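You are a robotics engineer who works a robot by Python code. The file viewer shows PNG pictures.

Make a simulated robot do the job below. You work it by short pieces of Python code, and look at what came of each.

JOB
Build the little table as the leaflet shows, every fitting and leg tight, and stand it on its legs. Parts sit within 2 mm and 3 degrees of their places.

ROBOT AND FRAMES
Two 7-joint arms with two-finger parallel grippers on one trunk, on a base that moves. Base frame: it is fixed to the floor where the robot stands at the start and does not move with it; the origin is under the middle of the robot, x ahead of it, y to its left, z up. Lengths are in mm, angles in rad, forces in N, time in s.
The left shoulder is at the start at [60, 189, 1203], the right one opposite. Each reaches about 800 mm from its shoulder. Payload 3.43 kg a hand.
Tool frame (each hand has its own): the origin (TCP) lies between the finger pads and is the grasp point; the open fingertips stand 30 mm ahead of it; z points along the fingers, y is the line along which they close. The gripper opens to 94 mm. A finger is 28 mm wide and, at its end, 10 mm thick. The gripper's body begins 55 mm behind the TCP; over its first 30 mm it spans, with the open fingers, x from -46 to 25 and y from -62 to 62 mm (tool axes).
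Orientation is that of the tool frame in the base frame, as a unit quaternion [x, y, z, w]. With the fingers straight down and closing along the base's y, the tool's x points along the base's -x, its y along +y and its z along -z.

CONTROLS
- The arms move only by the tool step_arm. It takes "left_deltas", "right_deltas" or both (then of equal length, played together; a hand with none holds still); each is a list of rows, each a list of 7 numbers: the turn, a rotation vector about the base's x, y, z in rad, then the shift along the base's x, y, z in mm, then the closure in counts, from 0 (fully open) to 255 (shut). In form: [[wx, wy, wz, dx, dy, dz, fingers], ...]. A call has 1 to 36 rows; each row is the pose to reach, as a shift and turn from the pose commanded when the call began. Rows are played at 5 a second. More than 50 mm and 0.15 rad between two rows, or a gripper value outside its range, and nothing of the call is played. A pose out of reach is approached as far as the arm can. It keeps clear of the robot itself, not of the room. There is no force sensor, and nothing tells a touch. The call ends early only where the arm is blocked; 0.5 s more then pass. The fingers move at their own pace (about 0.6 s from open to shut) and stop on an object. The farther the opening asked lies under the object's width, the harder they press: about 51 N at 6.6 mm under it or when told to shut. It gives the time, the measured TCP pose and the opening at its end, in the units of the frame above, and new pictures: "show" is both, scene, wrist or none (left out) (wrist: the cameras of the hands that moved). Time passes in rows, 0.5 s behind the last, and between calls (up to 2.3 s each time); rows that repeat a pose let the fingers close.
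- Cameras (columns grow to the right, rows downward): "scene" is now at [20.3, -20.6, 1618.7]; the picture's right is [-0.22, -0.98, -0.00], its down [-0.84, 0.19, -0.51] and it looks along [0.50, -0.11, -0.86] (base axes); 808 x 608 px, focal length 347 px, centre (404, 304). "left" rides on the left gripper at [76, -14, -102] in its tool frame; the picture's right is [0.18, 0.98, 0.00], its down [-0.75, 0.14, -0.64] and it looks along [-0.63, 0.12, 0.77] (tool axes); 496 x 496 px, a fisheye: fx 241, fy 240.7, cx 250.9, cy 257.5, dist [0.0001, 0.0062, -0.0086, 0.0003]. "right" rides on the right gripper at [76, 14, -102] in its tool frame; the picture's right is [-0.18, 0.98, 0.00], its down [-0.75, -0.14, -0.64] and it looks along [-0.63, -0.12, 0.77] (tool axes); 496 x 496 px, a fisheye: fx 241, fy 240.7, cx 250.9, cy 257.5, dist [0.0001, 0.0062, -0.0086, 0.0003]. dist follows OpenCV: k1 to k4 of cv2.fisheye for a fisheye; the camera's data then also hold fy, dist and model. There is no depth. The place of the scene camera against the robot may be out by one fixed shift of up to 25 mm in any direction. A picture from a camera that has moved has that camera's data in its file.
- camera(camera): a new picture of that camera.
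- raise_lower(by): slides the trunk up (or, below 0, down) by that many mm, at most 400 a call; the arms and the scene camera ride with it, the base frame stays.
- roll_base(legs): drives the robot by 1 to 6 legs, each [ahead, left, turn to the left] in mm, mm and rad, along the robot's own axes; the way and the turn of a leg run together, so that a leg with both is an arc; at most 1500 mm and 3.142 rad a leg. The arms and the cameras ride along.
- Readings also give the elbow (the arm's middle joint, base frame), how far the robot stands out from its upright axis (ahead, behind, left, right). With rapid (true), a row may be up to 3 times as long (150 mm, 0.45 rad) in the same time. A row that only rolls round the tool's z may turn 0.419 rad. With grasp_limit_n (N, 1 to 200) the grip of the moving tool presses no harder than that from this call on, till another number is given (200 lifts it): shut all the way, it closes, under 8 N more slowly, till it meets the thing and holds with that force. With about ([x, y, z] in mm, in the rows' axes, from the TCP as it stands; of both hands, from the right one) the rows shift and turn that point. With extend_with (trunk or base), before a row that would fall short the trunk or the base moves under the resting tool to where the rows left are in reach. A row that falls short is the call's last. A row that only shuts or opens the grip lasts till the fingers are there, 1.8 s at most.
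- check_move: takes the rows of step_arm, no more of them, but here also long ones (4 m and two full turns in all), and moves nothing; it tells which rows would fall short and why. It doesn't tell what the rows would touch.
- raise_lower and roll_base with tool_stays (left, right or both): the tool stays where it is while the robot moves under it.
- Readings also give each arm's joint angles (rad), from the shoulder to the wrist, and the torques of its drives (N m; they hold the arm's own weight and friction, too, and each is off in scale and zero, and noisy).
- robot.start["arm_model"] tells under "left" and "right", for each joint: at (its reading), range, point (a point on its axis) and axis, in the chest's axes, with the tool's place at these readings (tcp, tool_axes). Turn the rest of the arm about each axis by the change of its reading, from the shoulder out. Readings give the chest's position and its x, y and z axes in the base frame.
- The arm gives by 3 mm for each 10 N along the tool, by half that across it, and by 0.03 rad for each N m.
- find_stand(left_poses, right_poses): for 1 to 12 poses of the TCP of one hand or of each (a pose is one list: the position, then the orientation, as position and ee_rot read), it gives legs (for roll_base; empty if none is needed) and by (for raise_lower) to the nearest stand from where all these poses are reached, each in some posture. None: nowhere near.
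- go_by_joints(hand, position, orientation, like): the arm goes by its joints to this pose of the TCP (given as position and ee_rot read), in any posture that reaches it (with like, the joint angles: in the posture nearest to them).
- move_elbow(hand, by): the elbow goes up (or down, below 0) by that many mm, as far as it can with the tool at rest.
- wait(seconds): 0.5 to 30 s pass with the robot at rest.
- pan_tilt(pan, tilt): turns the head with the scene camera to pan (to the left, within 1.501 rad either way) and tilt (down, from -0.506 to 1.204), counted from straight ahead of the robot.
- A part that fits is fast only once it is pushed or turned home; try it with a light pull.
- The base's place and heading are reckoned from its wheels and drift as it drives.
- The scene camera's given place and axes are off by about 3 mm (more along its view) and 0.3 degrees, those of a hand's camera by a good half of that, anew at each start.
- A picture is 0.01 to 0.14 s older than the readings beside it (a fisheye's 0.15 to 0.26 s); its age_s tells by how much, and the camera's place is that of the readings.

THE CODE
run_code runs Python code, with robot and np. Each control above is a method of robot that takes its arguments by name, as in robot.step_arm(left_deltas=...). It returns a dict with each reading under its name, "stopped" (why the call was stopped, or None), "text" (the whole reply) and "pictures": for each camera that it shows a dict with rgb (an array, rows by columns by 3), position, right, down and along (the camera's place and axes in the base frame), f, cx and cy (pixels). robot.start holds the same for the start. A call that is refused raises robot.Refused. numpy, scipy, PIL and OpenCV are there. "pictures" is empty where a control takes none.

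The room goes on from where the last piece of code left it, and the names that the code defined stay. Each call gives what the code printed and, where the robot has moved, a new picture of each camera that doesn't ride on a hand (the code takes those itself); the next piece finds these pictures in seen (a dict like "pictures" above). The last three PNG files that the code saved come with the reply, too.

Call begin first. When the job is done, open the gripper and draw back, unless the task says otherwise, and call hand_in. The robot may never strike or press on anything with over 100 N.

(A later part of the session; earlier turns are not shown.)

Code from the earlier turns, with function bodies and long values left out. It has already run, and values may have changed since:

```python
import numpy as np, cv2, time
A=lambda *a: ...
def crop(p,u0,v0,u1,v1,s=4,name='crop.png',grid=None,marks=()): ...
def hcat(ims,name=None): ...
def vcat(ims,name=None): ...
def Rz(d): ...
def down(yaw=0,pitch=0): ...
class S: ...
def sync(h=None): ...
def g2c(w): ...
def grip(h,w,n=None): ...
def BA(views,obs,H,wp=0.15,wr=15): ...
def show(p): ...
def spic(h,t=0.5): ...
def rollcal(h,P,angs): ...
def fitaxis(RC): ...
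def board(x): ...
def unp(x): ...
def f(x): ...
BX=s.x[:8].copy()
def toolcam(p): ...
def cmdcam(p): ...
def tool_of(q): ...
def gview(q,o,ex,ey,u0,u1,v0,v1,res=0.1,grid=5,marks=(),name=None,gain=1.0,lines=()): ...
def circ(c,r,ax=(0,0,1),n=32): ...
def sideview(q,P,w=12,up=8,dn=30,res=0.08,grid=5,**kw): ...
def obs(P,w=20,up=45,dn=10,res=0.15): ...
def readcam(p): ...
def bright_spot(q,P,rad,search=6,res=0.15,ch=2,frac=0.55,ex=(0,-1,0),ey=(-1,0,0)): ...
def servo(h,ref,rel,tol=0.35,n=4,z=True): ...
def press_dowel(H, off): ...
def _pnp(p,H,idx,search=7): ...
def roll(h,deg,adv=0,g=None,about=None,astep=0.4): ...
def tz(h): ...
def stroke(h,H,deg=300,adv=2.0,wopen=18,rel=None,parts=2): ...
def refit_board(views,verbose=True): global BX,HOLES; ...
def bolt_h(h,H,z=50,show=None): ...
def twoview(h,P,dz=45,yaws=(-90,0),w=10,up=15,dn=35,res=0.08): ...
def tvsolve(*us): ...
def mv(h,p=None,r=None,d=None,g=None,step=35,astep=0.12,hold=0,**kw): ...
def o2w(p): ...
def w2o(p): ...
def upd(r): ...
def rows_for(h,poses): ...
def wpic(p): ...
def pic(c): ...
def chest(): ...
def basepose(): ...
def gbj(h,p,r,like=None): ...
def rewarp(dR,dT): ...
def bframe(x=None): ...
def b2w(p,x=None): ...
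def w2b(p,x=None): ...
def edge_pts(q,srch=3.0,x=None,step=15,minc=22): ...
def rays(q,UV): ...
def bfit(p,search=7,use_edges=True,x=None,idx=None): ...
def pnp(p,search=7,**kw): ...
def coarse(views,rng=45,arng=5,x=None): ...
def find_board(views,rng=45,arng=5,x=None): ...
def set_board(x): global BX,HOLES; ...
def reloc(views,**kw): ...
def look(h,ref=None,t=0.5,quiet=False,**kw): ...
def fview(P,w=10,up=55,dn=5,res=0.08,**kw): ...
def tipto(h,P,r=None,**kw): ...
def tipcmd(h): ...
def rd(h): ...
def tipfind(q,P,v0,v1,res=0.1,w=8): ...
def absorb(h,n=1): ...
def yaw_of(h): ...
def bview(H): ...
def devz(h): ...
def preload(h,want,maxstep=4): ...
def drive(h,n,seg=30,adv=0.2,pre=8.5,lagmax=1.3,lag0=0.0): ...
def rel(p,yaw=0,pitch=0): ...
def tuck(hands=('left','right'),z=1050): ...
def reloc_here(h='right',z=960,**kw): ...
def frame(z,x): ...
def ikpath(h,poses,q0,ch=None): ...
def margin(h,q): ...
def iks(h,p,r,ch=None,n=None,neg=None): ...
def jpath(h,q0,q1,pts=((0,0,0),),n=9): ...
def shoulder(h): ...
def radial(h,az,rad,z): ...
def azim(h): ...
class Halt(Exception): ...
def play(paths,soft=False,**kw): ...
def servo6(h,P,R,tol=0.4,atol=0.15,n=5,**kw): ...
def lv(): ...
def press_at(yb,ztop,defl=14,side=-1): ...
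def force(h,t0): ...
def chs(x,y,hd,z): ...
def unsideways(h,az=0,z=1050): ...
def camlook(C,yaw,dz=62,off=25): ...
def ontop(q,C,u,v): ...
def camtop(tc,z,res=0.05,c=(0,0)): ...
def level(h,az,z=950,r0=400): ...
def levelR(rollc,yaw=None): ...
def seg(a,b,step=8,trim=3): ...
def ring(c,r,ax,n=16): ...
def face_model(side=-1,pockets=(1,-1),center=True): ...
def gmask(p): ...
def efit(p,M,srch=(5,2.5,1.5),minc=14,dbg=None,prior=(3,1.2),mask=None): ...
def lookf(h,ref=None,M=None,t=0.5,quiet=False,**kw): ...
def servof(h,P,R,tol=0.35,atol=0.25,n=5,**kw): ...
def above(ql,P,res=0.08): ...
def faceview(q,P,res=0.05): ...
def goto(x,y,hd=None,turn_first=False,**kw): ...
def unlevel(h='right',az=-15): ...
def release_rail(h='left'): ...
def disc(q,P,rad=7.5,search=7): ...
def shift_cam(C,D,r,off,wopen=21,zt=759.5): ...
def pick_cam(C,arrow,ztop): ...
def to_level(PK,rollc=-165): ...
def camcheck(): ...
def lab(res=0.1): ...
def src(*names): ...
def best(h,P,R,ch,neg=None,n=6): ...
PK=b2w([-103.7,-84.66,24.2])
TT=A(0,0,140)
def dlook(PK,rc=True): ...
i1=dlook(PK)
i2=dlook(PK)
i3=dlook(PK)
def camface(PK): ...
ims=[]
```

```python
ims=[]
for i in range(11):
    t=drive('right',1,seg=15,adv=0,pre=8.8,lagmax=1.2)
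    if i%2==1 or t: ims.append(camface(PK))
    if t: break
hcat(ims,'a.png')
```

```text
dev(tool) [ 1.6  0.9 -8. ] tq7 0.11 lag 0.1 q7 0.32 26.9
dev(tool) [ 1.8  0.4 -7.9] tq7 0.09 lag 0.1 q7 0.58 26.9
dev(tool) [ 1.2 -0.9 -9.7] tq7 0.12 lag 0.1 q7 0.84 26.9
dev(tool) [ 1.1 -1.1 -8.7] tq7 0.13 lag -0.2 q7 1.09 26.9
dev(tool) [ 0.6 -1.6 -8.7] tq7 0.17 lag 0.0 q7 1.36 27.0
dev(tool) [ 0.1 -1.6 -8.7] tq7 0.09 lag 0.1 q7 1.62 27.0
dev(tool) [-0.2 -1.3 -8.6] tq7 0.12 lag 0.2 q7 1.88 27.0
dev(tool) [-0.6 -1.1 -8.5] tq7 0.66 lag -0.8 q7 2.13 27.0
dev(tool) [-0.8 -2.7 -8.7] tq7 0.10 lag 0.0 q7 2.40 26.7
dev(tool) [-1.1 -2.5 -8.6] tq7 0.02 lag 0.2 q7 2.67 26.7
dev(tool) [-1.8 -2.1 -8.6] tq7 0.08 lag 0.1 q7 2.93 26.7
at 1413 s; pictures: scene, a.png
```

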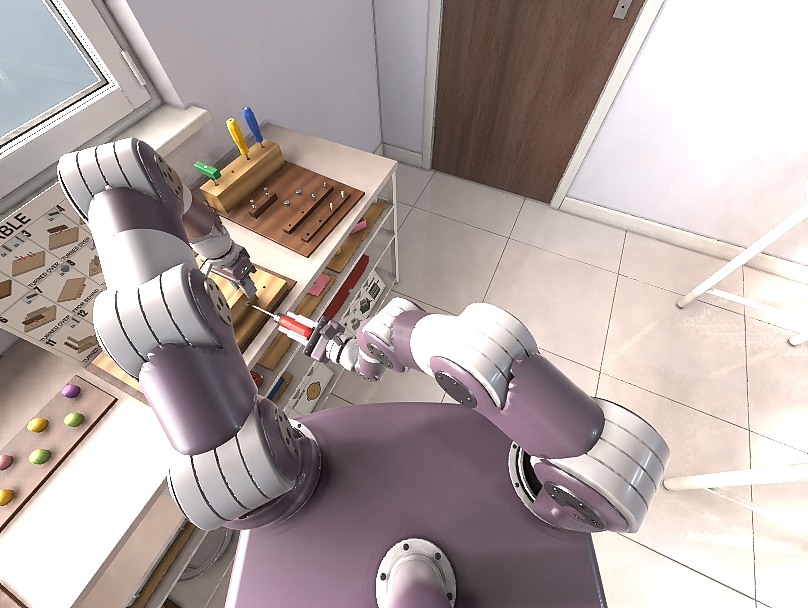

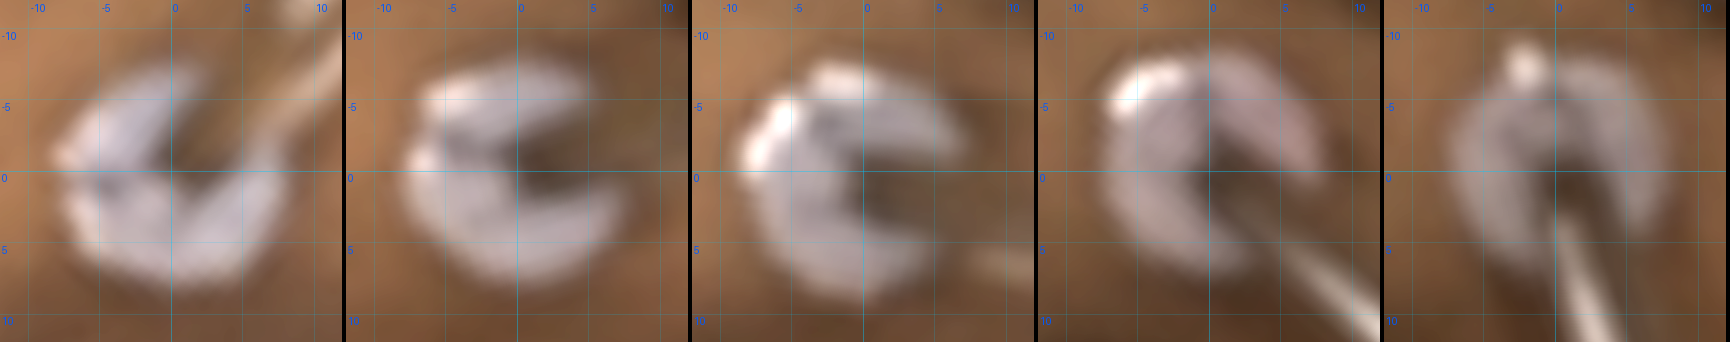

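```python
mv('right',d=[-12,0,0],step=3); mv('right',d=[-18,0,0],step=8); i1=dlook(PK)
roll('right',-255,astep=0.35); i2=dlook(PK); hcat([i1,i2],'a.png')
```

```text
tip [-18.71   0.22   0.84] n 96 dev(tool) [ 0.  -0.9 -0.9] tq7 0.10 lag -0.1 q7 2.91 left [0.4 1.3 0.1] {'left': 17.3, 'right': 26.7}
tip [-19.19   0.69  -2.31] n 41 dev(tool) [-1.   1.1 -0.8] tq7 0.11 lag 0.0 q7 -1.52 left [0.4 1.4 0.1] {'left': 17.3, 'right': 26.7}
at 1419 s; pictures: scene, a.png
```

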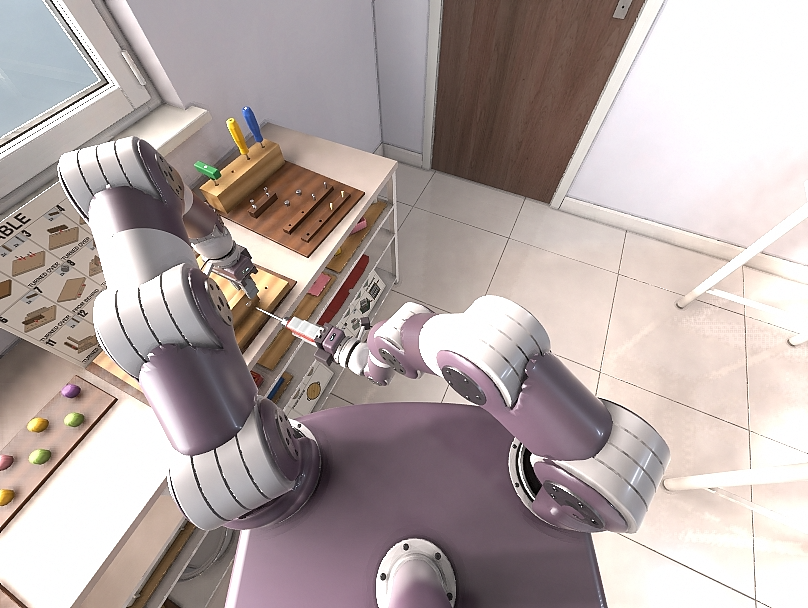

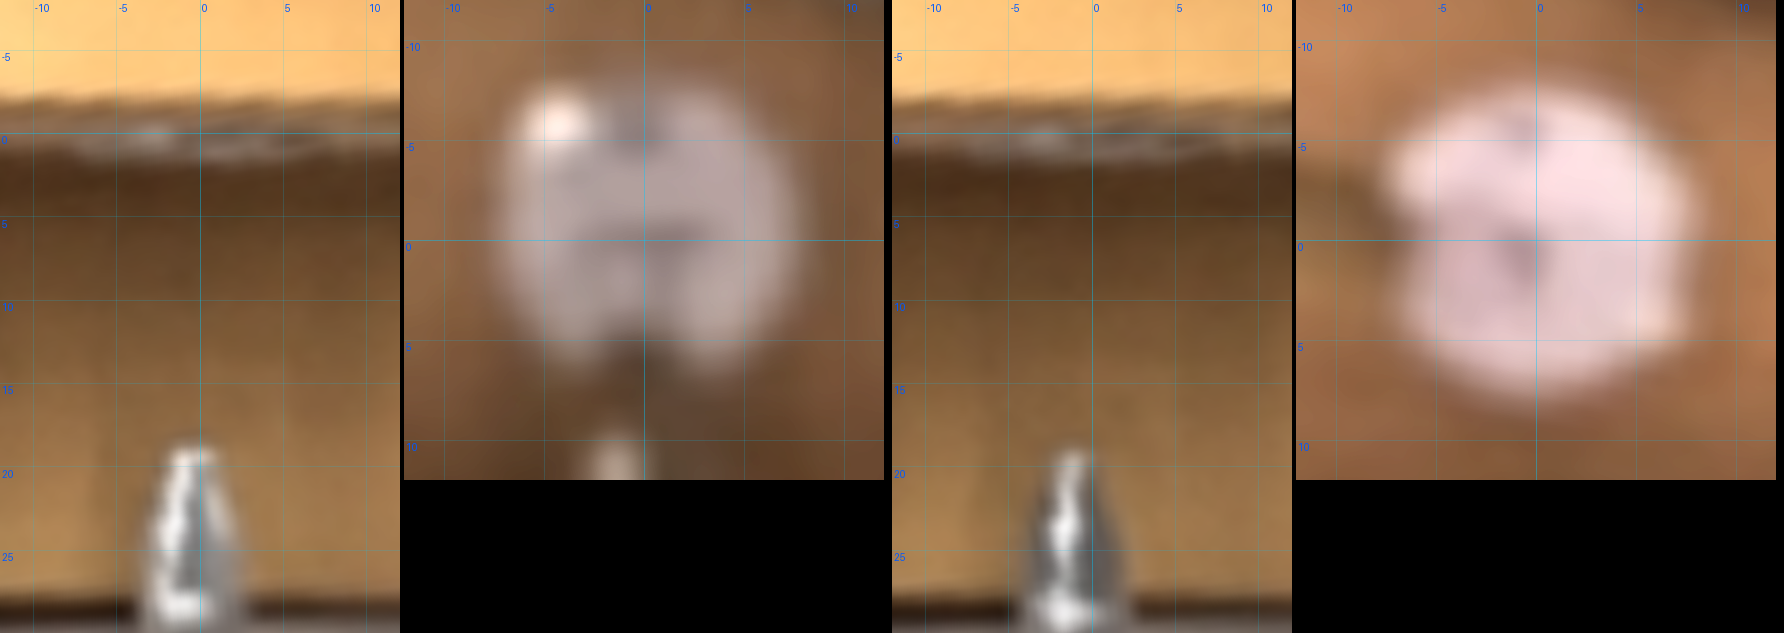

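```python
print(S.cp['right']+S.cr['right'].apply(TT)-PK)
def hold_rail(yb,z=65,off=A(0.5,1.5,0)):
    G=b2w([-94.56,yb,z])
    if S.w['left']<30: grip('left',45,200)
    if S.cp['left'][2]<G[2]+30: mv('left',[S.cp['left'][0],S.cp['left'][1],G[2]+35],step=15)
    mv('left',G+A(0,0,35)-off,down(-90+BX[3],0)); mv('left',G+A(0,0,8)-off,step=12)
    T,R,q=look('left',G); e=G-T; mv('left',d=e,step=6); print('w',grip('left',0,200)); return look('left',G)
hold_rail(62)
PK=b2w([-103.7,84.66,24.2])
tipto('right',PK+A(-20,0,0)-A(1.7,1.9,1.9),levelR(-90),step=20); print(S.q['right'])
mv('right',d=[15,0,0],step=5); dlook(PK).save('a.png')
```

```text
[-18.579  -1.701  -2.   ]
left n 5 38 res 0.06 rel [-3.86 -0.39  7.23] true-cmd [-3.36  1.11 -0.77] rot [-0.03 -0.    0.53] read-cmd [ 0.3 -0.8 -1.4] w 45.0
w 17.5
left n 5 43 res 0.11 rel [-0.36  0.24 -0.28] true-cmd [-3.71  1.35 -1.05] rot [ 0.03  0.04 -0.05] read-cmd [ 0.1  0.2 -2.5] w 17.5
STOPPED: stopped in row 7 (right hand): the arm was blocked (arm near the robot's body); the commanded pose is now the measured one
TEXT: ["right hand out of reach, approached as far as the arm can: row 6 (row 6: the arm would meet the robot's body; short by 19.0 mm and 0.0 rad)", "stopped in row 7 (right hand): the arm was blocked (arm near the robot's body); the commanded pose is now the measured one"]
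right pos [ 321.464 -244.51   797.292] err [  1.128 -73.164  -0.194] rerr(deg) [-0.   0.1 -0.3] w 26.7 q [-1.13  1.37  0.48  1.33  0.02 -1.6  -1.57] tq [ -0.7 -16.2  -5.3  -2.1  -0.3  -1.5   0.1] t 1428.5
Traceback (most recent call last):
  File "code149", line 10, in <module>
    tipto('right',PK+A(-20,0,0)-A(1.7,1.9,1.9),levelR(-90),step=20); print(S.q['right'])
    ~~~~~^^^^^^^^^^^^^^^^^^^^^^^^^^^^^^^^^^^^^^^^^^^^^^^^^^^^^^^^^^
  File "code63", line 5, in tipto
    r=S.cr[h] if r is None else r; return mv(h,A(P)-r.apply(TT),r,**kw)
                                          ~~^^^^^^^^^^^^^^^^^^^^^^^^^^^
  File "code49", line 11, in mv
    return play({h:ps},**kw)
  File "code89", line 6, in play
    if not ok and not soft: raise Halt('move failed')
                            ^^^^^^^^^^^^^^^^^^^^^^^^^
Halt: move failed
at 1428 s; pictures: scene
```

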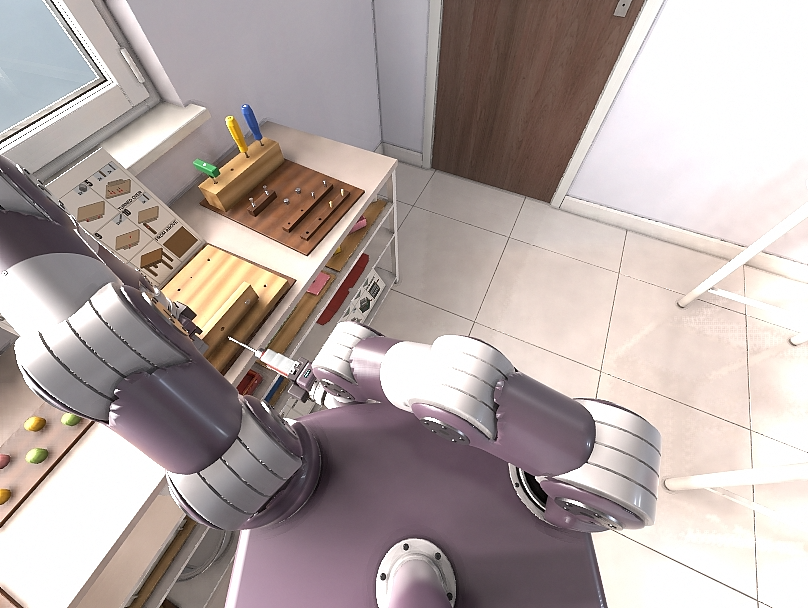

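```python
grip('left',45); mv('left',d=[0,0,70],step=15); mv('left',b2w([-94.56,-103,135]))
mv('right',[300,-335,815],levelR(-90),step=20)
b=basepose(); goto(b[0],b[1]+165)
vs=[spic('left')]; mv('left',d=[40,-40,40]); vs.append(spic('left')); reloc(vs,rng=15,arng=2)
hold_rail(62,off=A(0,0,0))
tipto('right',PK+A(-20,0,0),levelR(-90),step=15); print(S.q['right'])
dlook(PK).save('a.png')
```

```text
base [-65.005  57.589  -1.124] chest [-58.0, 65.1, 1113.4]
coarse [ 2.38  2.   -6.   -0.5 ]
[[-0.29  0.33  0.38 -0.1   6.   49.  ]
 [ 0.25  0.81  0.95 -0.08  6.   56.  ]]
drift [ 1.98 -5.43  0.66 -0.59] base [-70.22   56.137  -1.114]
left n 5 39 res 0.09 rel [-0.05 -0.28  8.41] true-cmd [-0.05 -0.28  0.41] rot [-0.13  0.01 -0.01] read-cmd [-0.7  0.6 -0.1] w 45.2
w 17.5
left n 5 43 res 0.06 rel [-0.3   0.08  0.19] true-cmd [-0.35 -0.2   0.59] rot [-0.08  0.   -0.11] read-cmd [-0.7  2.1 -2.3] w 17.5
[-0.862  1.375  0.464  1.283 -0.255 -1.553 -1.566]
tip [-18.52  -0.7    0.96] n 73 dev(tool) [ 0.8 -0.  -2.4] tq7 0.03 lag 0.1 q7 -1.57 left [-0.3 -0.2  0.6] {'left': 17.5, 'right': 26.9}
at 1443 s; pictures: scene, a.png
```

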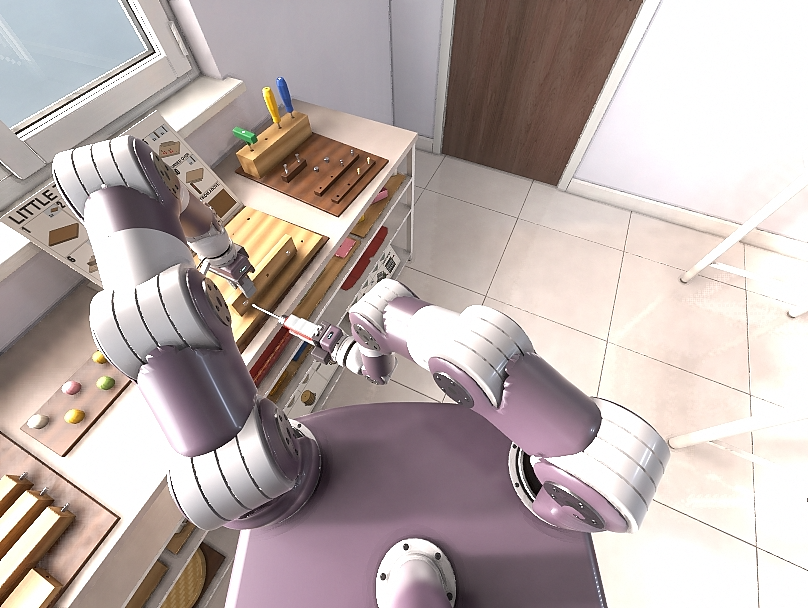

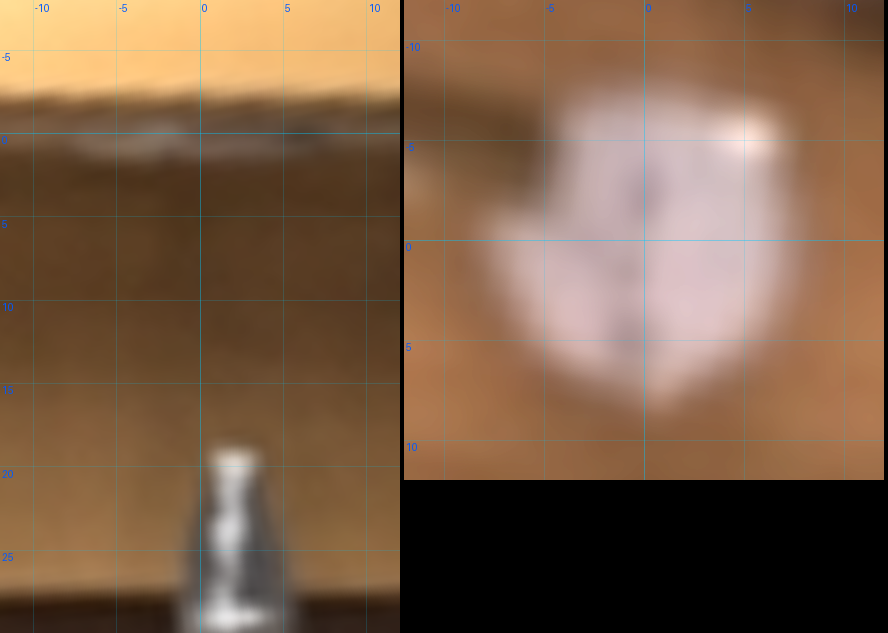

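```python
mv('right',d=[15,1.3,-2.2],step=5); dlook(PK).save('a.png')
```

```text
tip [-2.42  0.68 -0.5 ] n 54 dev(tool) [-0.   0.7 -2.6] tq7 0.07 lag 0.1 q7 -1.55 left [-0.4 -0.2  0.6] {'left': 17.5, 'right': 26.9}
at 1445 s; pictures: scene, a.png
```

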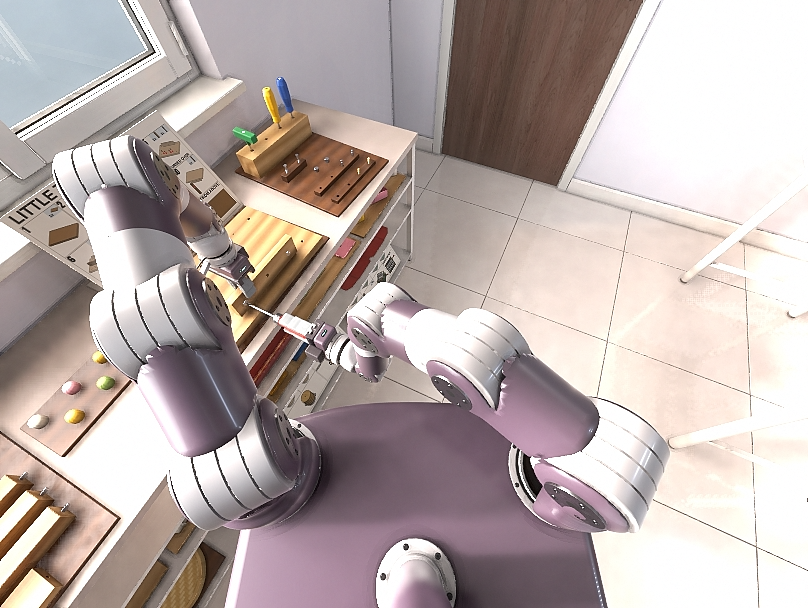

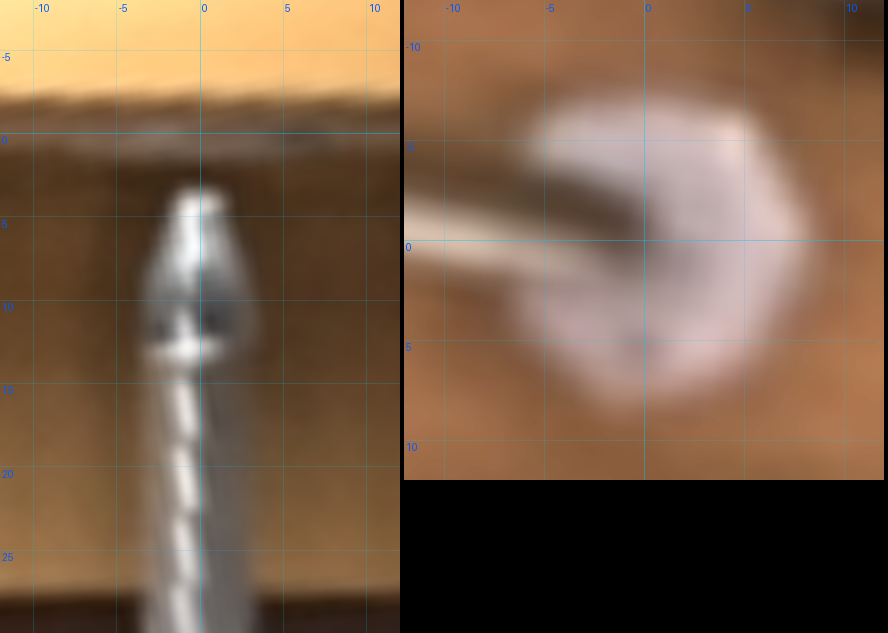

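```python
roll('right',-40,astep=0.3); mv('right',d=[7.5,0,-0.1],step=2); print(rd('right'))
ims=[]
for i in range(6):
    t=drive('right',1,seg=25,adv=0,pre=9,lagmax=0.7); ims.append(camface(PK))
    if t: break
hcat(ims,'a.png')
```

```text
dev(tool) [-0.7  0.5 -4.3] tq7 0.10 lag -0.0 q7 -2.25
dev(tool) [-1.3  1.8 -6.4] tq7 0.08 lag -0.2 q7 -1.81 26.9
dev(tool) [-1.1  1.9 -7.4] tq7 0.08 lag -0.3 q7 -1.38 26.9
dev(tool) [-0.4  2.4 -7.4] tq7 0.10 lag -0.1 q7 -0.94 26.9
dev(tool) [ 1.1  1.9 -8.6] tq7 0.05 lag 0.0 q7 -0.50 26.9
dev(tool) [ 1.3  0.7 -8.4] tq7 0.11 lag 0.0 q7 -0.07 26.9
dev(tool) [ 1.7  0.2 -8.3] tq7 0.13 lag -0.4 q7 0.37 26.9
at 1460 s; pictures: scene
```

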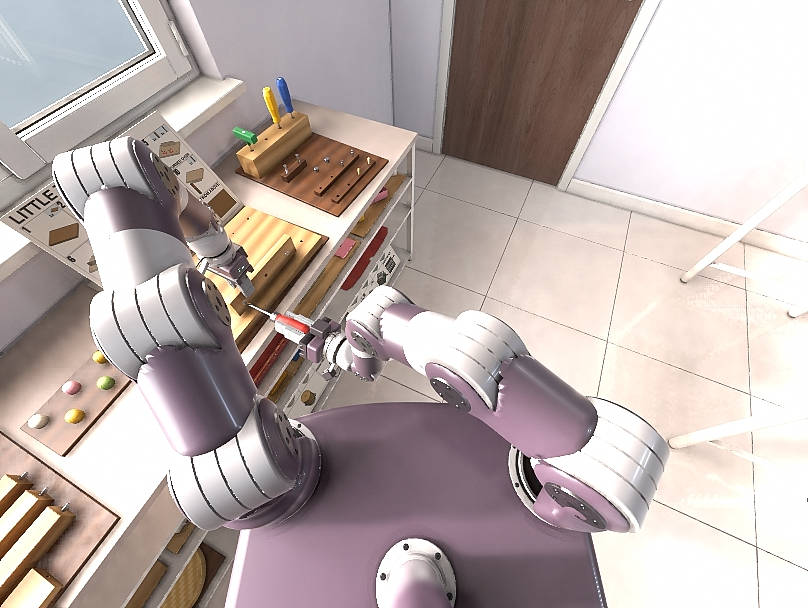

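```python
def grid(ims,n,name='a.png'): return vcat([hcat(ims[i:i+n]) for i in range(0,len(ims),n)],name)
grid(ims,3)
```

```text
at 1460 s; pictures: a.png
```

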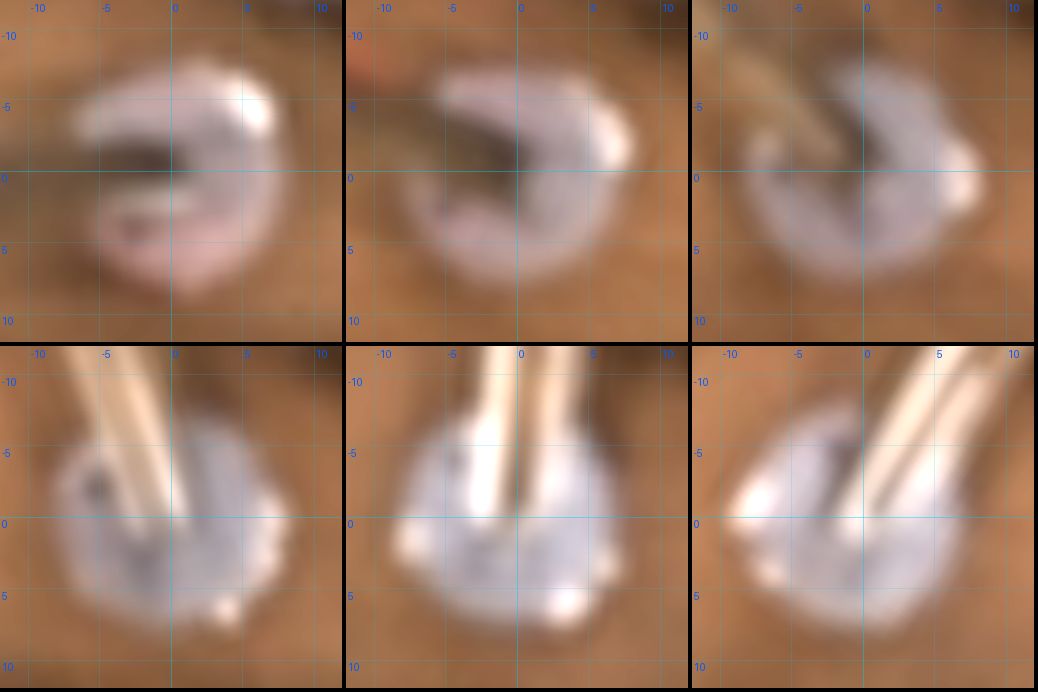

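```python
for i in range(16):
    preload('right',10.5,2); roll('right',3 if tz('right')>-0.55 else 1.2,astep=0.05); print(i,rd('right'))
    if tz('right')<-1.25: break
camface(PK).save('a.png')
```

```text
0 dev(tool) [  2.8  -0.7 -10.3] tq7 0.22 lag -0.4 q7 0.42
1 dev(tool) [ 2.4  0.4 -8.7] tq7 0.38 lag -0.8 q7 0.46
2 dev(tool) [  2.9  -0.6 -10.1] tq7 0.51 lag -0.8 q7 0.49
3 dev(tool) [  3.4  -0.4 -10. ] tq7 0.68 lag -0.9 q7 0.50
4 dev(tool) [  1.8  -0.7 -10.1] tq7 0.69 lag -0.9 q7 0.53
5 dev(tool) [ 2.2  0.  -9.9] tq7 0.82 lag -1.5 q7 0.54
at 1465 s; pictures: scene, a.png
```

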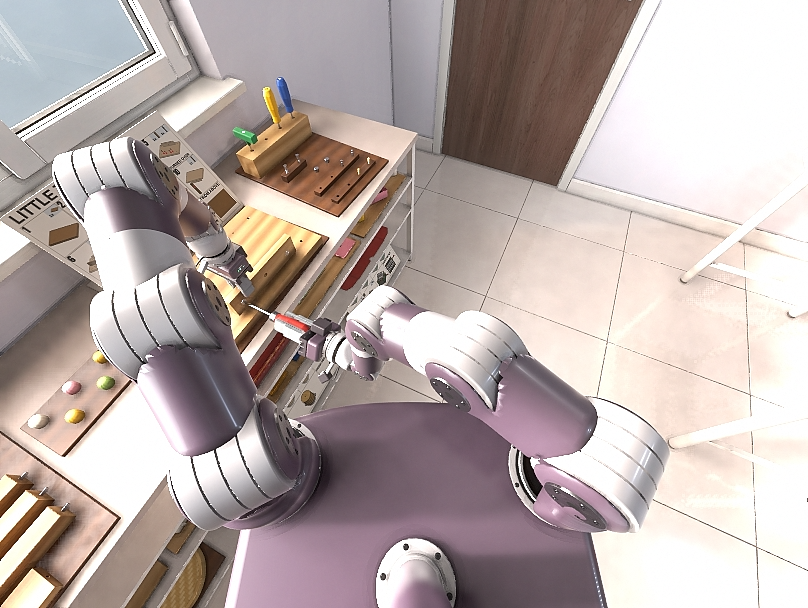

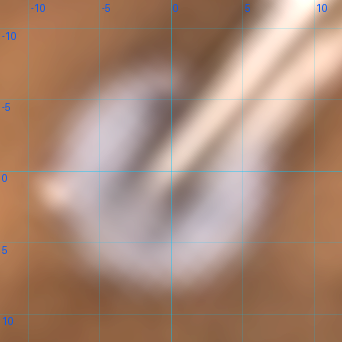

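```python
for i in range(6):
    preload('right',11,2); roll('right',1.2,astep=0.05); print(i,rd('right'))
    if S.tq['right'][6]>1.08 or S.tq['right'][6]<0.4: break
roll('right',-8,astep=0.1); mv('right',d=[-14,0,0],step=3); mv('right',d=[-18,0,0],step=8)
rl=np.degrees((levelR(0).inv()*S.cr['right']).as_rotvec()[2]); roll('right',150-rl,astep=0.35); dlook(PK).save('a.png')
```

```text
0 dev(tool) [  2.6  -0.4 -11.2] tq7 0.81 lag -1.4 q7 0.56
1 dev(tool) [  2.   -0.5 -11.2] tq7 0.90 lag -1.6 q7 0.58
2 dev(tool) [  2.1   0.  -10.5] tq7 0.60 lag -1.5 q7 0.60
3 dev(tool) [  2.2   0.5 -10.2] tq7 0.69 lag -1.6 q7 0.62
4 dev(tool) [  1.9  -1.4 -10.9] tq7 0.89 lag -1.3 q7 0.64
5 dev(tool) [  1.6  -1.5 -10.7] tq7 0.93 lag -1.0 q7 0.67
tip [-16.23   2.11   1.3 ] n 88 dev(tool) [-0.5 -1.1 -0.1] tq7 0.04 lag -0.2 q7 2.62 left [-0.4 -0.4  0.9] {'left': 17.4, 'right': 26.8}
at 1476 s; pictures: scene, a.png
```

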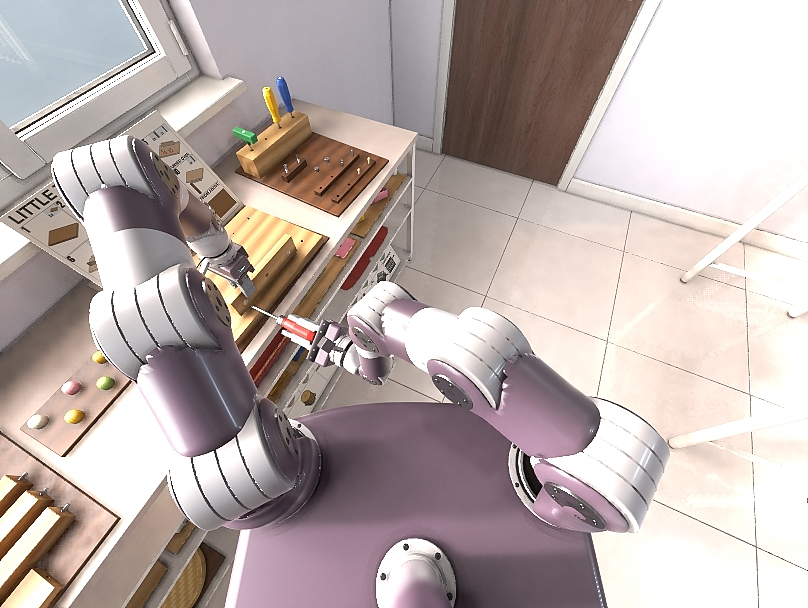

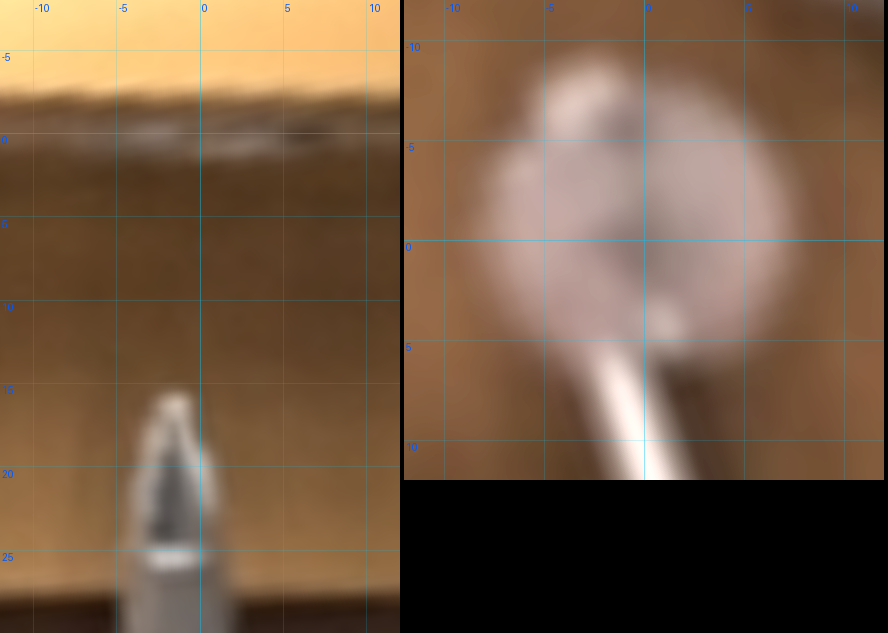

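```python
roll('right',22-150,astep=0.35); mv('right',d=[13,-0.8,-0.3],step=5); i0=dlook(PK)
mv('right',d=[10,0,0],step=2); print(rd('right'))
for i in range(3): preload('right',12.5,2.5)
i1=dlook(PK); log=[]
for i in range(16):
    preload('right',12.5,1.5); roll('right',2,astep=0.05); print(i,rd('right'),S.w['right']); log.append(S.tq['right'][6])
    if S.tq['right'][6]>1.25 or (max(log)>0.7 and log[-1]<0.35): break
i2=dlook(PK); grid([i0,i1,i2],2)
```

```text
tip [-1.94  1.69  0.07] n 93 dev(tool) [-0.   0.8 -1.5] tq7 0.07 lag -0.1 q7 0.40 left [-0.4 -0.3  1. ] {'left': 17.4, 'right': 26.8}
dev(tool) [ 1.5 -0.1 -7.1] tq7 0.08 lag -0.1 q7 0.41
tip [ 2.99  1.65 -0.75] n 91 dev(tool) [  3.    0.4 -10.9] tq7 0.07 lag -0.1 q7 0.41 left [-0.4 -0.4  1.3] {'left': 17.6, 'right': 26.8}
0 dev(tool) [  3.3   1.3 -12.3] tq7 0.13 lag 0.2 q7 0.45 26.8
1 dev(tool) [  3.1   1.3 -12.2] tq7 0.13 lag -0.0 q7 0.48 26.8
2 dev(tool) [  3.8   1.1 -12.1] tq7 0.11 lag 0.1 q7 0.52 26.8
3 dev(tool) [  3.7   1.1 -12.1] tq7 0.10 lag -0.2 q7 0.55 26.8
4 dev(tool) [  3.6   1.  -12. ] tq7 0.11 lag 0.0 q7 0.59 26.8
5 dev(tool) [  3.8   0.7 -11.9] tq7 0.22 lag -0.4 q7 0.61 26.8
6 dev(tool) [  4.    0.6 -11.9] tq7 0.63 lag -1.2 q7 0.64 26.8
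7 dev(tool) [  2.5  -0.8 -11.7] tq7 0.45 lag -1.5 q7 0.67 26.8
8 dev(tool) [  1.2  -0.6 -11.5] tq7 1.25 lag -1.4 q7 0.70 26.8
9 dev(tool) [  1.2  -0.4 -12.4] tq7 0.65 lag -1.5 q7 0.74 26.8
10 dev(tool) [  0.9  -1.  -12.3] tq7 1.00 lag -1.5 q7 0.77 26.8
11 dev(tool) [  2.5  -1.5 -11.2] tq7 0.16 lag -0.6 q7 0.82 26.8
tip [-0.4   2.53 -2.22] n 49 dev(tool) [  2.7  -1.1 -11.8] tq7 0.89 lag -0.5 q7 0.82 left [-0.7 -0.4  1.3] {'left': 17.7, 'right': 26.9}
at 1494 s; pictures: scene, a.png
```

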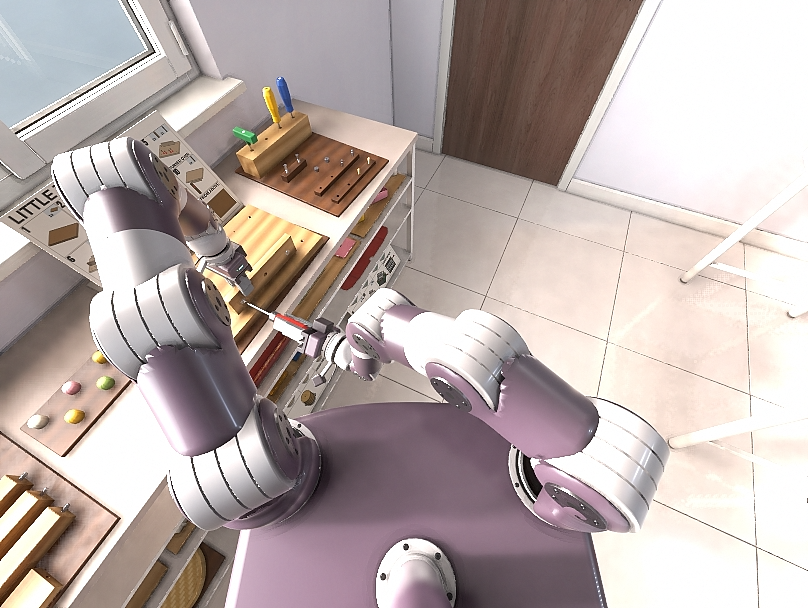

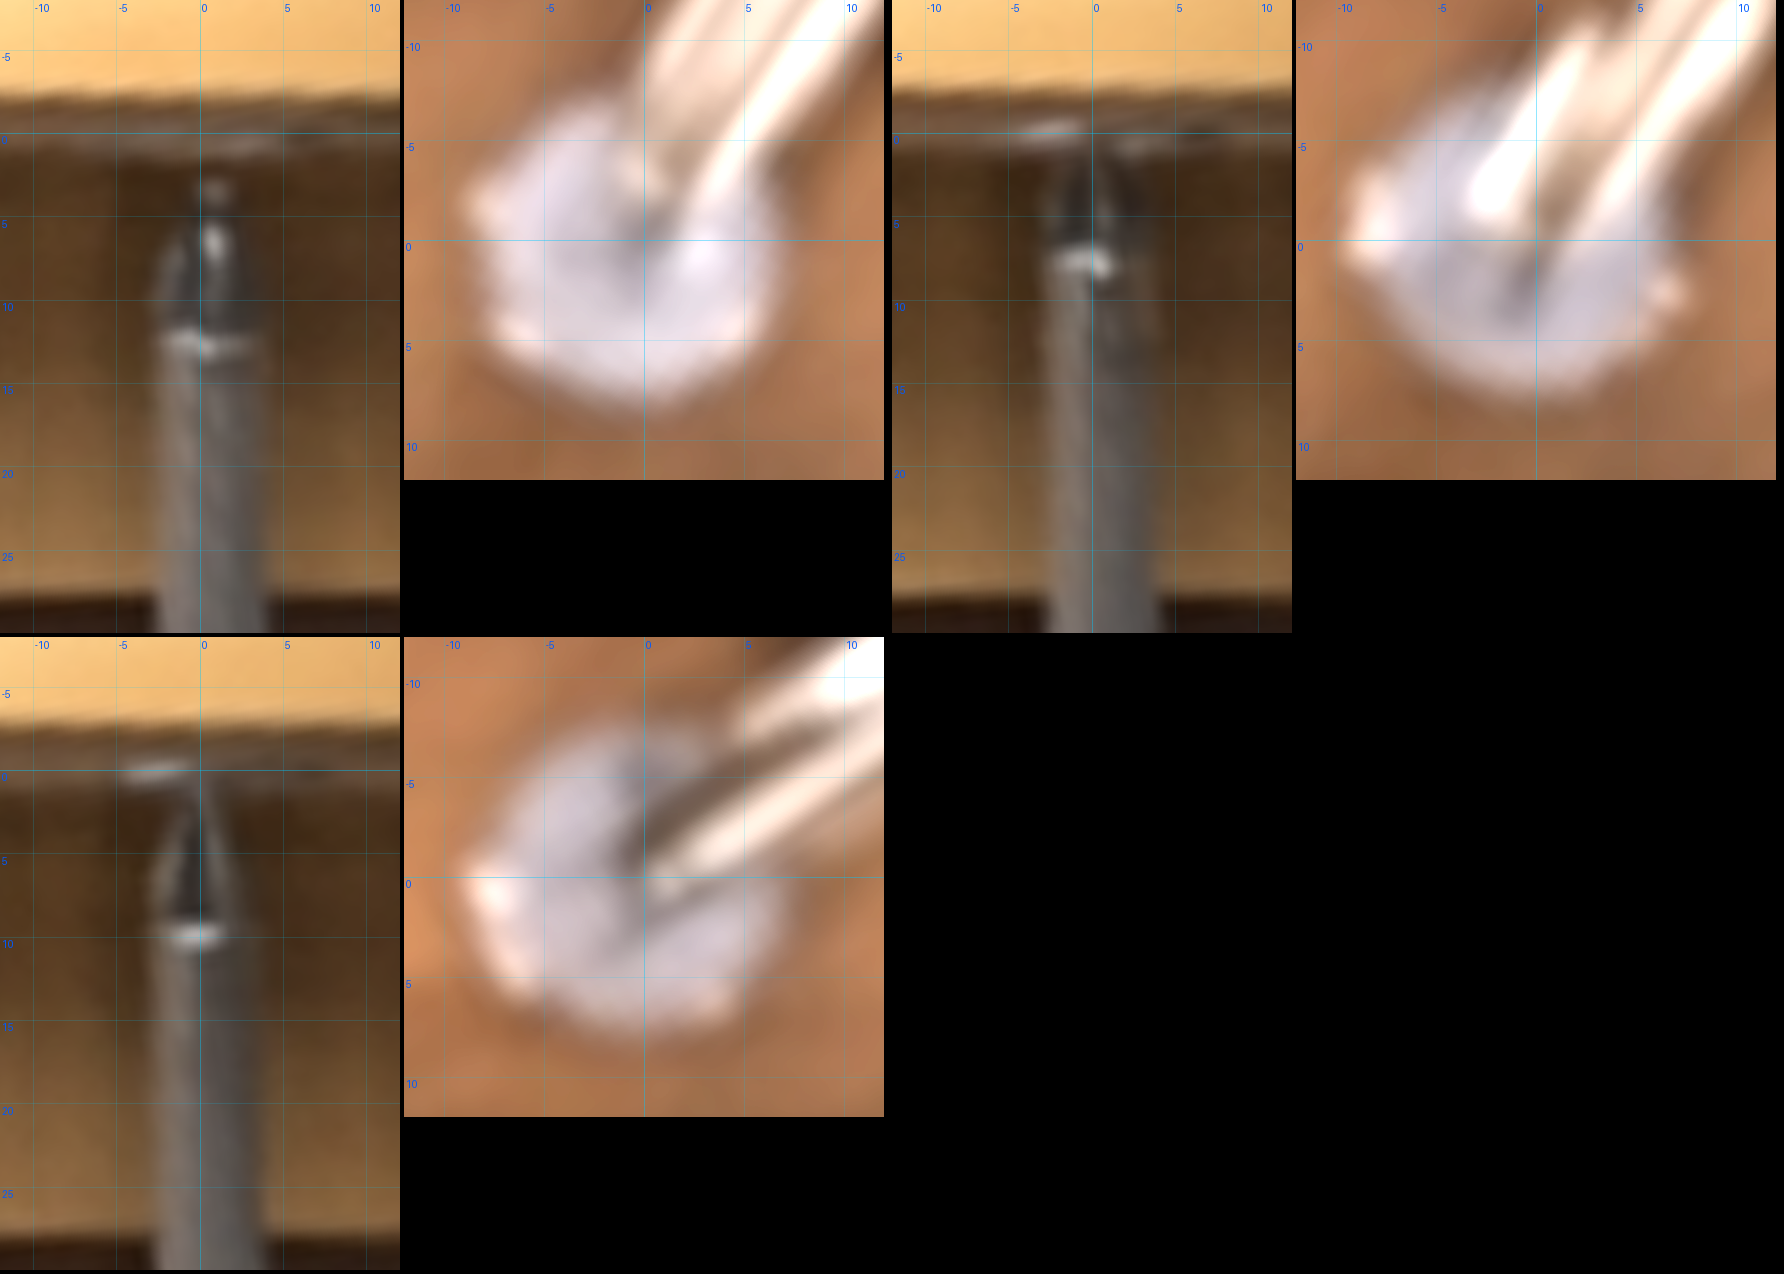

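```python
mv('right',d=[-15,0,0],step=4); mv('right',d=[-18,0,0],step=8)
rl=np.degrees((levelR(0).inv()*S.cr['right']).as_rotvec()[2]); roll('right',150-rl,astep=0.35); dlook(PK).save('a.png')
```

```text
tip [-15.47   0.85   1.61] n 87 dev(tool) [ 0.6  0.4 -0.6] tq7 0.04 lag -0.2 q7 2.62 left [-0.5 -0.6  1.2] {'left': 17.4, 'right': 26.8}
at 1501 s; pictures: scene, a.png
```

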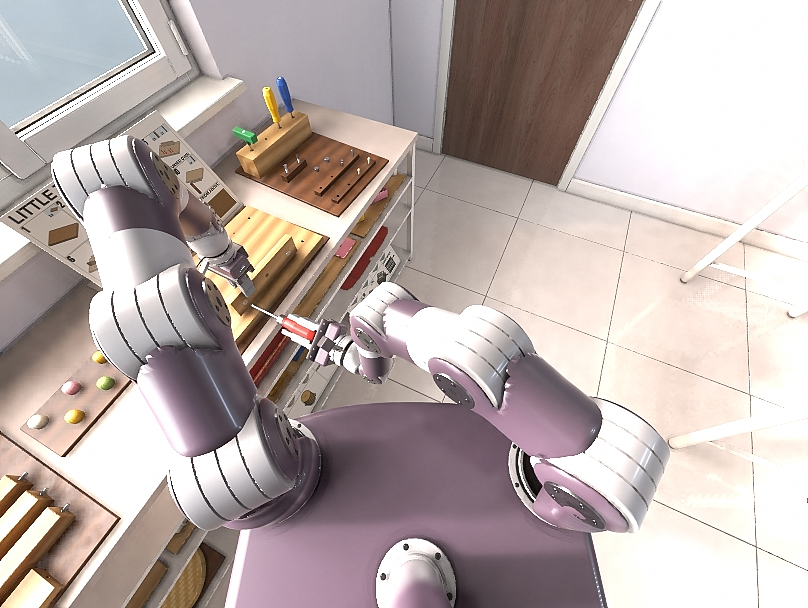

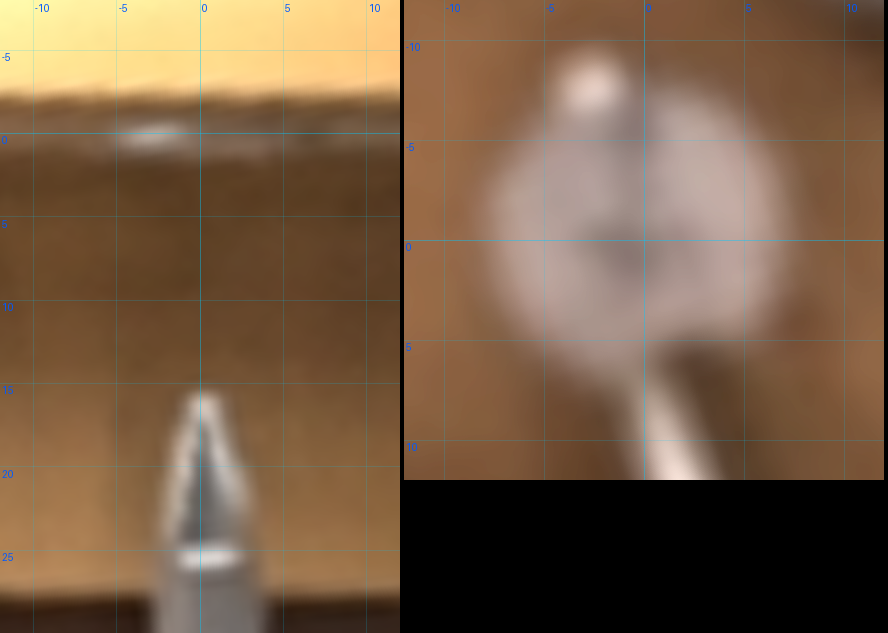

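```python
grip('left',45); mv('left',d=[0,0,110],step=20); mv('left',d=[0,60,30])
def unlevel2(az=-10):
    h='right'; mv(h,d=[-30,0,0]); mv(h,radial(h,az,470,930)); rl=np.degrees((levelR(0).inv()*S.cr[h]).as_rotvec()[2]); roll(h,-rl,astep=0.35)
    for pit,rad,z in((80,450,950),(50,420,960),(25,400,980),(0,380,1000)): mv(h,radial(h,az,rad,z),down(az,pit),astep=0.1)
    print(S.q[h].round(2))
unlevel2()
upd(robot.raise_lower(by=1190-chest()[0][2])); sync(); tuck()
goto(60,-300,0); goto(100,-300,0)
vs=reloc_here('left',960); print(S.q)
```

```text
[-0.94  0.4   0.14  1.87  0.    0.73  0.  ]
base [  50.531 -297.216    0.071] chest [18.6, -297.5, 1191.0]
base [ 107.084 -299.166   -0.003] chest [67.5, -303.3, 1191.2]
coarse [ 2.5   1.   -8.   -1.75]
[[-1.64  0.07  0.14  0.16  4.   70.  ]
 [ 0.52  0.36  0.61  0.16  5.   58.  ]]
drift [ 0.44 -7.79  0.38 -1.59] base [ 107.86  -304.651    0.026]
{'left': array([-0.33 ,  0.55 ,  0.372,  1.796, -0.084,  0.347,  0.408]), 'right': array([ 0.028,  0.204,  0.26 ,  2.169,  0.005,  0.506, -0.033])}
at 1533 s; pictures: scene
```

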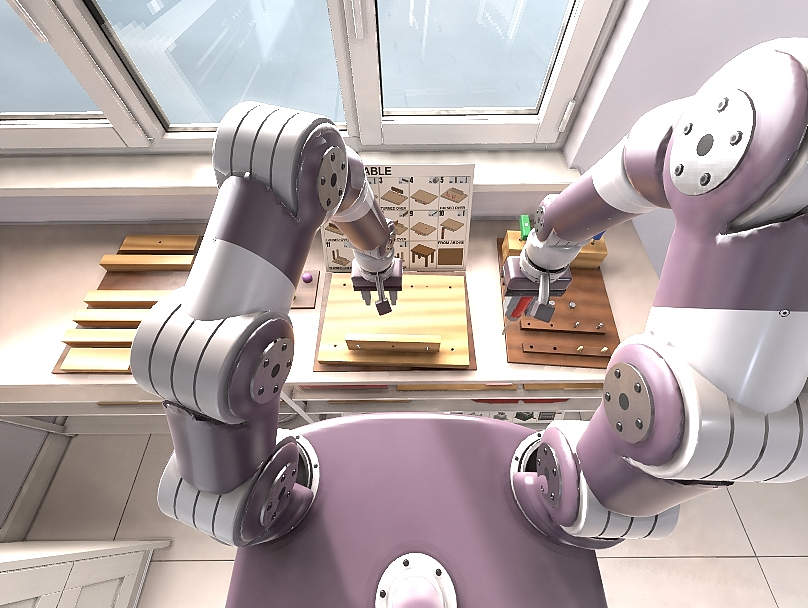

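```python
mv('right',d=[-30,-90,0])
G=b2w([-94.56,0,62])
mv('left',G+A(0,0,70),down(0,0),g=g2c(45)); roll('left',-90,astep=0.3); mv('left',G+A(0,0,35),down(90,0)); print(S.q['left'])
T,R,q=look('left',G); e=G-T; e[2]=0; mv('left',d=e); mv('left',d=[0,0,G[2]-T[2]],step=10); T,R,q=look('left',G); print(grip('left',0,200))
sc0=pic('scene')
mv('left',d=[-62,0,0],step=6); print(rd('left'))
sc1=pic('scene'); hcat([crop(s_,290,230,500,400,4,None) for s_ in(sc0,sc1)],'a.png')
```

```text
[-0.422  0.733  0.48   1.717 -0.002  0.216  1.969]
left n 6 40 res 0.08 rel [-0.05 -2.13 34.71] true-cmd [-0.05 -2.13 -0.29] rot [0.02 0.14 0.09] read-cmd [-0.3  0.1 -1. ] w 44.8
left n 4 26 res 0.08 rel [ 0.04 -0.03  1.1 ] true-cmd [-0.   -2.15  0.81] rot [0.03 0.15 0.1 ] read-cmd [-0.1  2.5 -0.1] w 44.8
17.5
dev(tool) [-1.3 -0.4 -0.2] tq7 0.15 lag 0.2 q7 1.99
at 1545 s; pictures: scene, a.png
```

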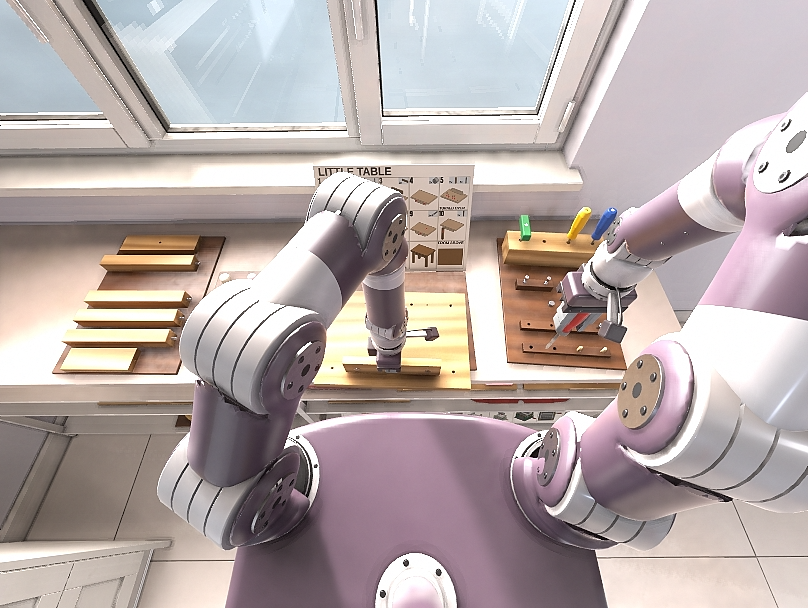

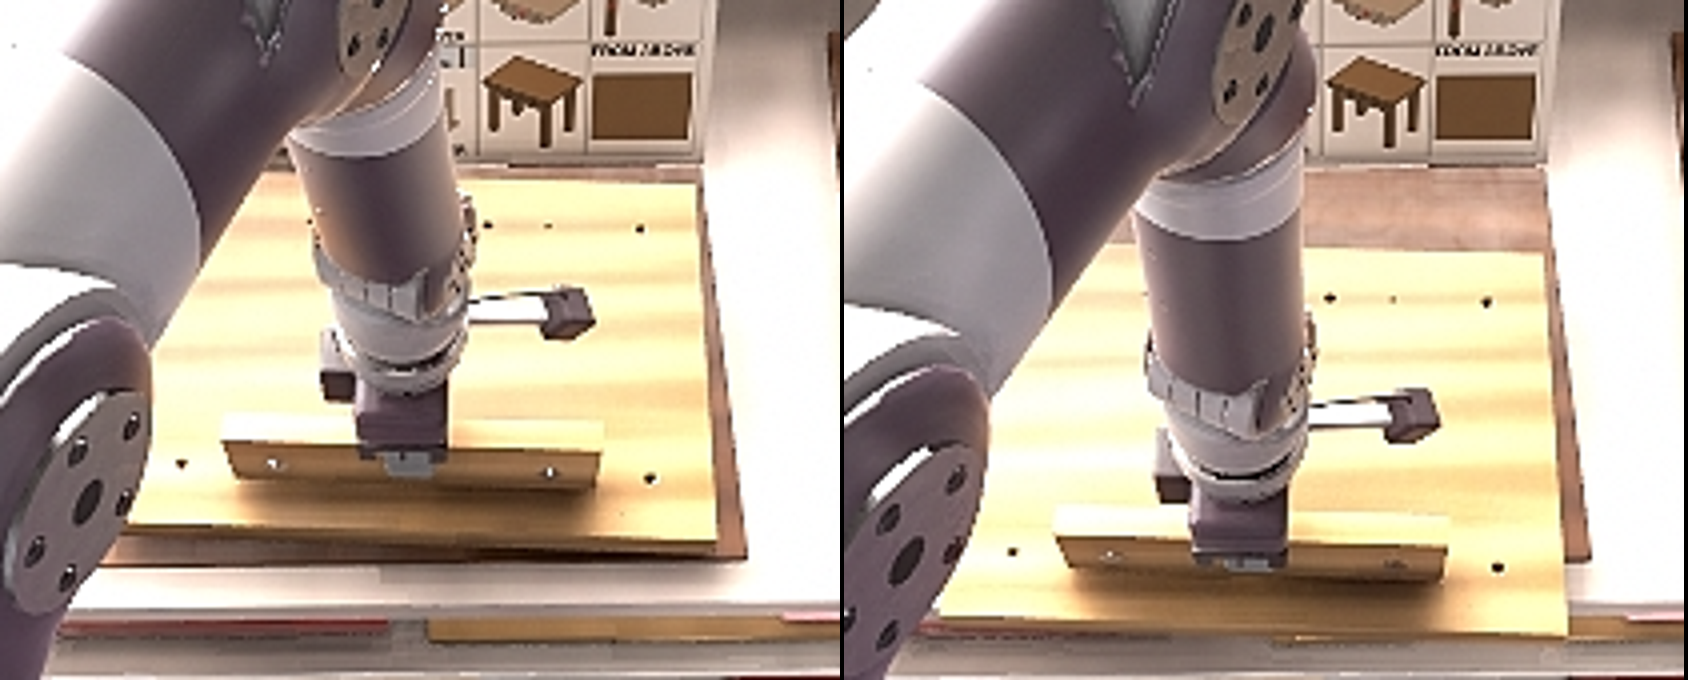

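```python
def swing(h,Cn,deg,st=4):
    p0,r0=S.cp[h].copy(),S.cr[h]; n=int(np.ceil(abs(deg)/st)); Cn=A(Cn[0],Cn[1],p0[2])
    ps=[(Cn+Rz(deg*(i+1)/n).apply(p0-Cn),Rz(deg*(i+1)/n)*r0) for i in range(n)]
    return play({h:ps})
Cn=S.cp['left']+A(94.56,0,0)
swing('left',Cn,-45); print(rd('left')); s1=pic('scene'); swing('left',Cn,-45); print(rd('left'),S.q['left']); 
crop(s1,270,230,520,430,4,'a.png')
```

```text
dev(tool) [-1.   0.9  0.2] tq7 -0.92 lag -1.5 q7 1.05
dev(tool) [-1.   0.2 -0.7] tq7 -1.26 lag -1.6 q7 0.13 [-0.136  0.705  0.728  1.459  0.009  0.255  0.133]
at 1551 s; pictures: scene, a.png
```

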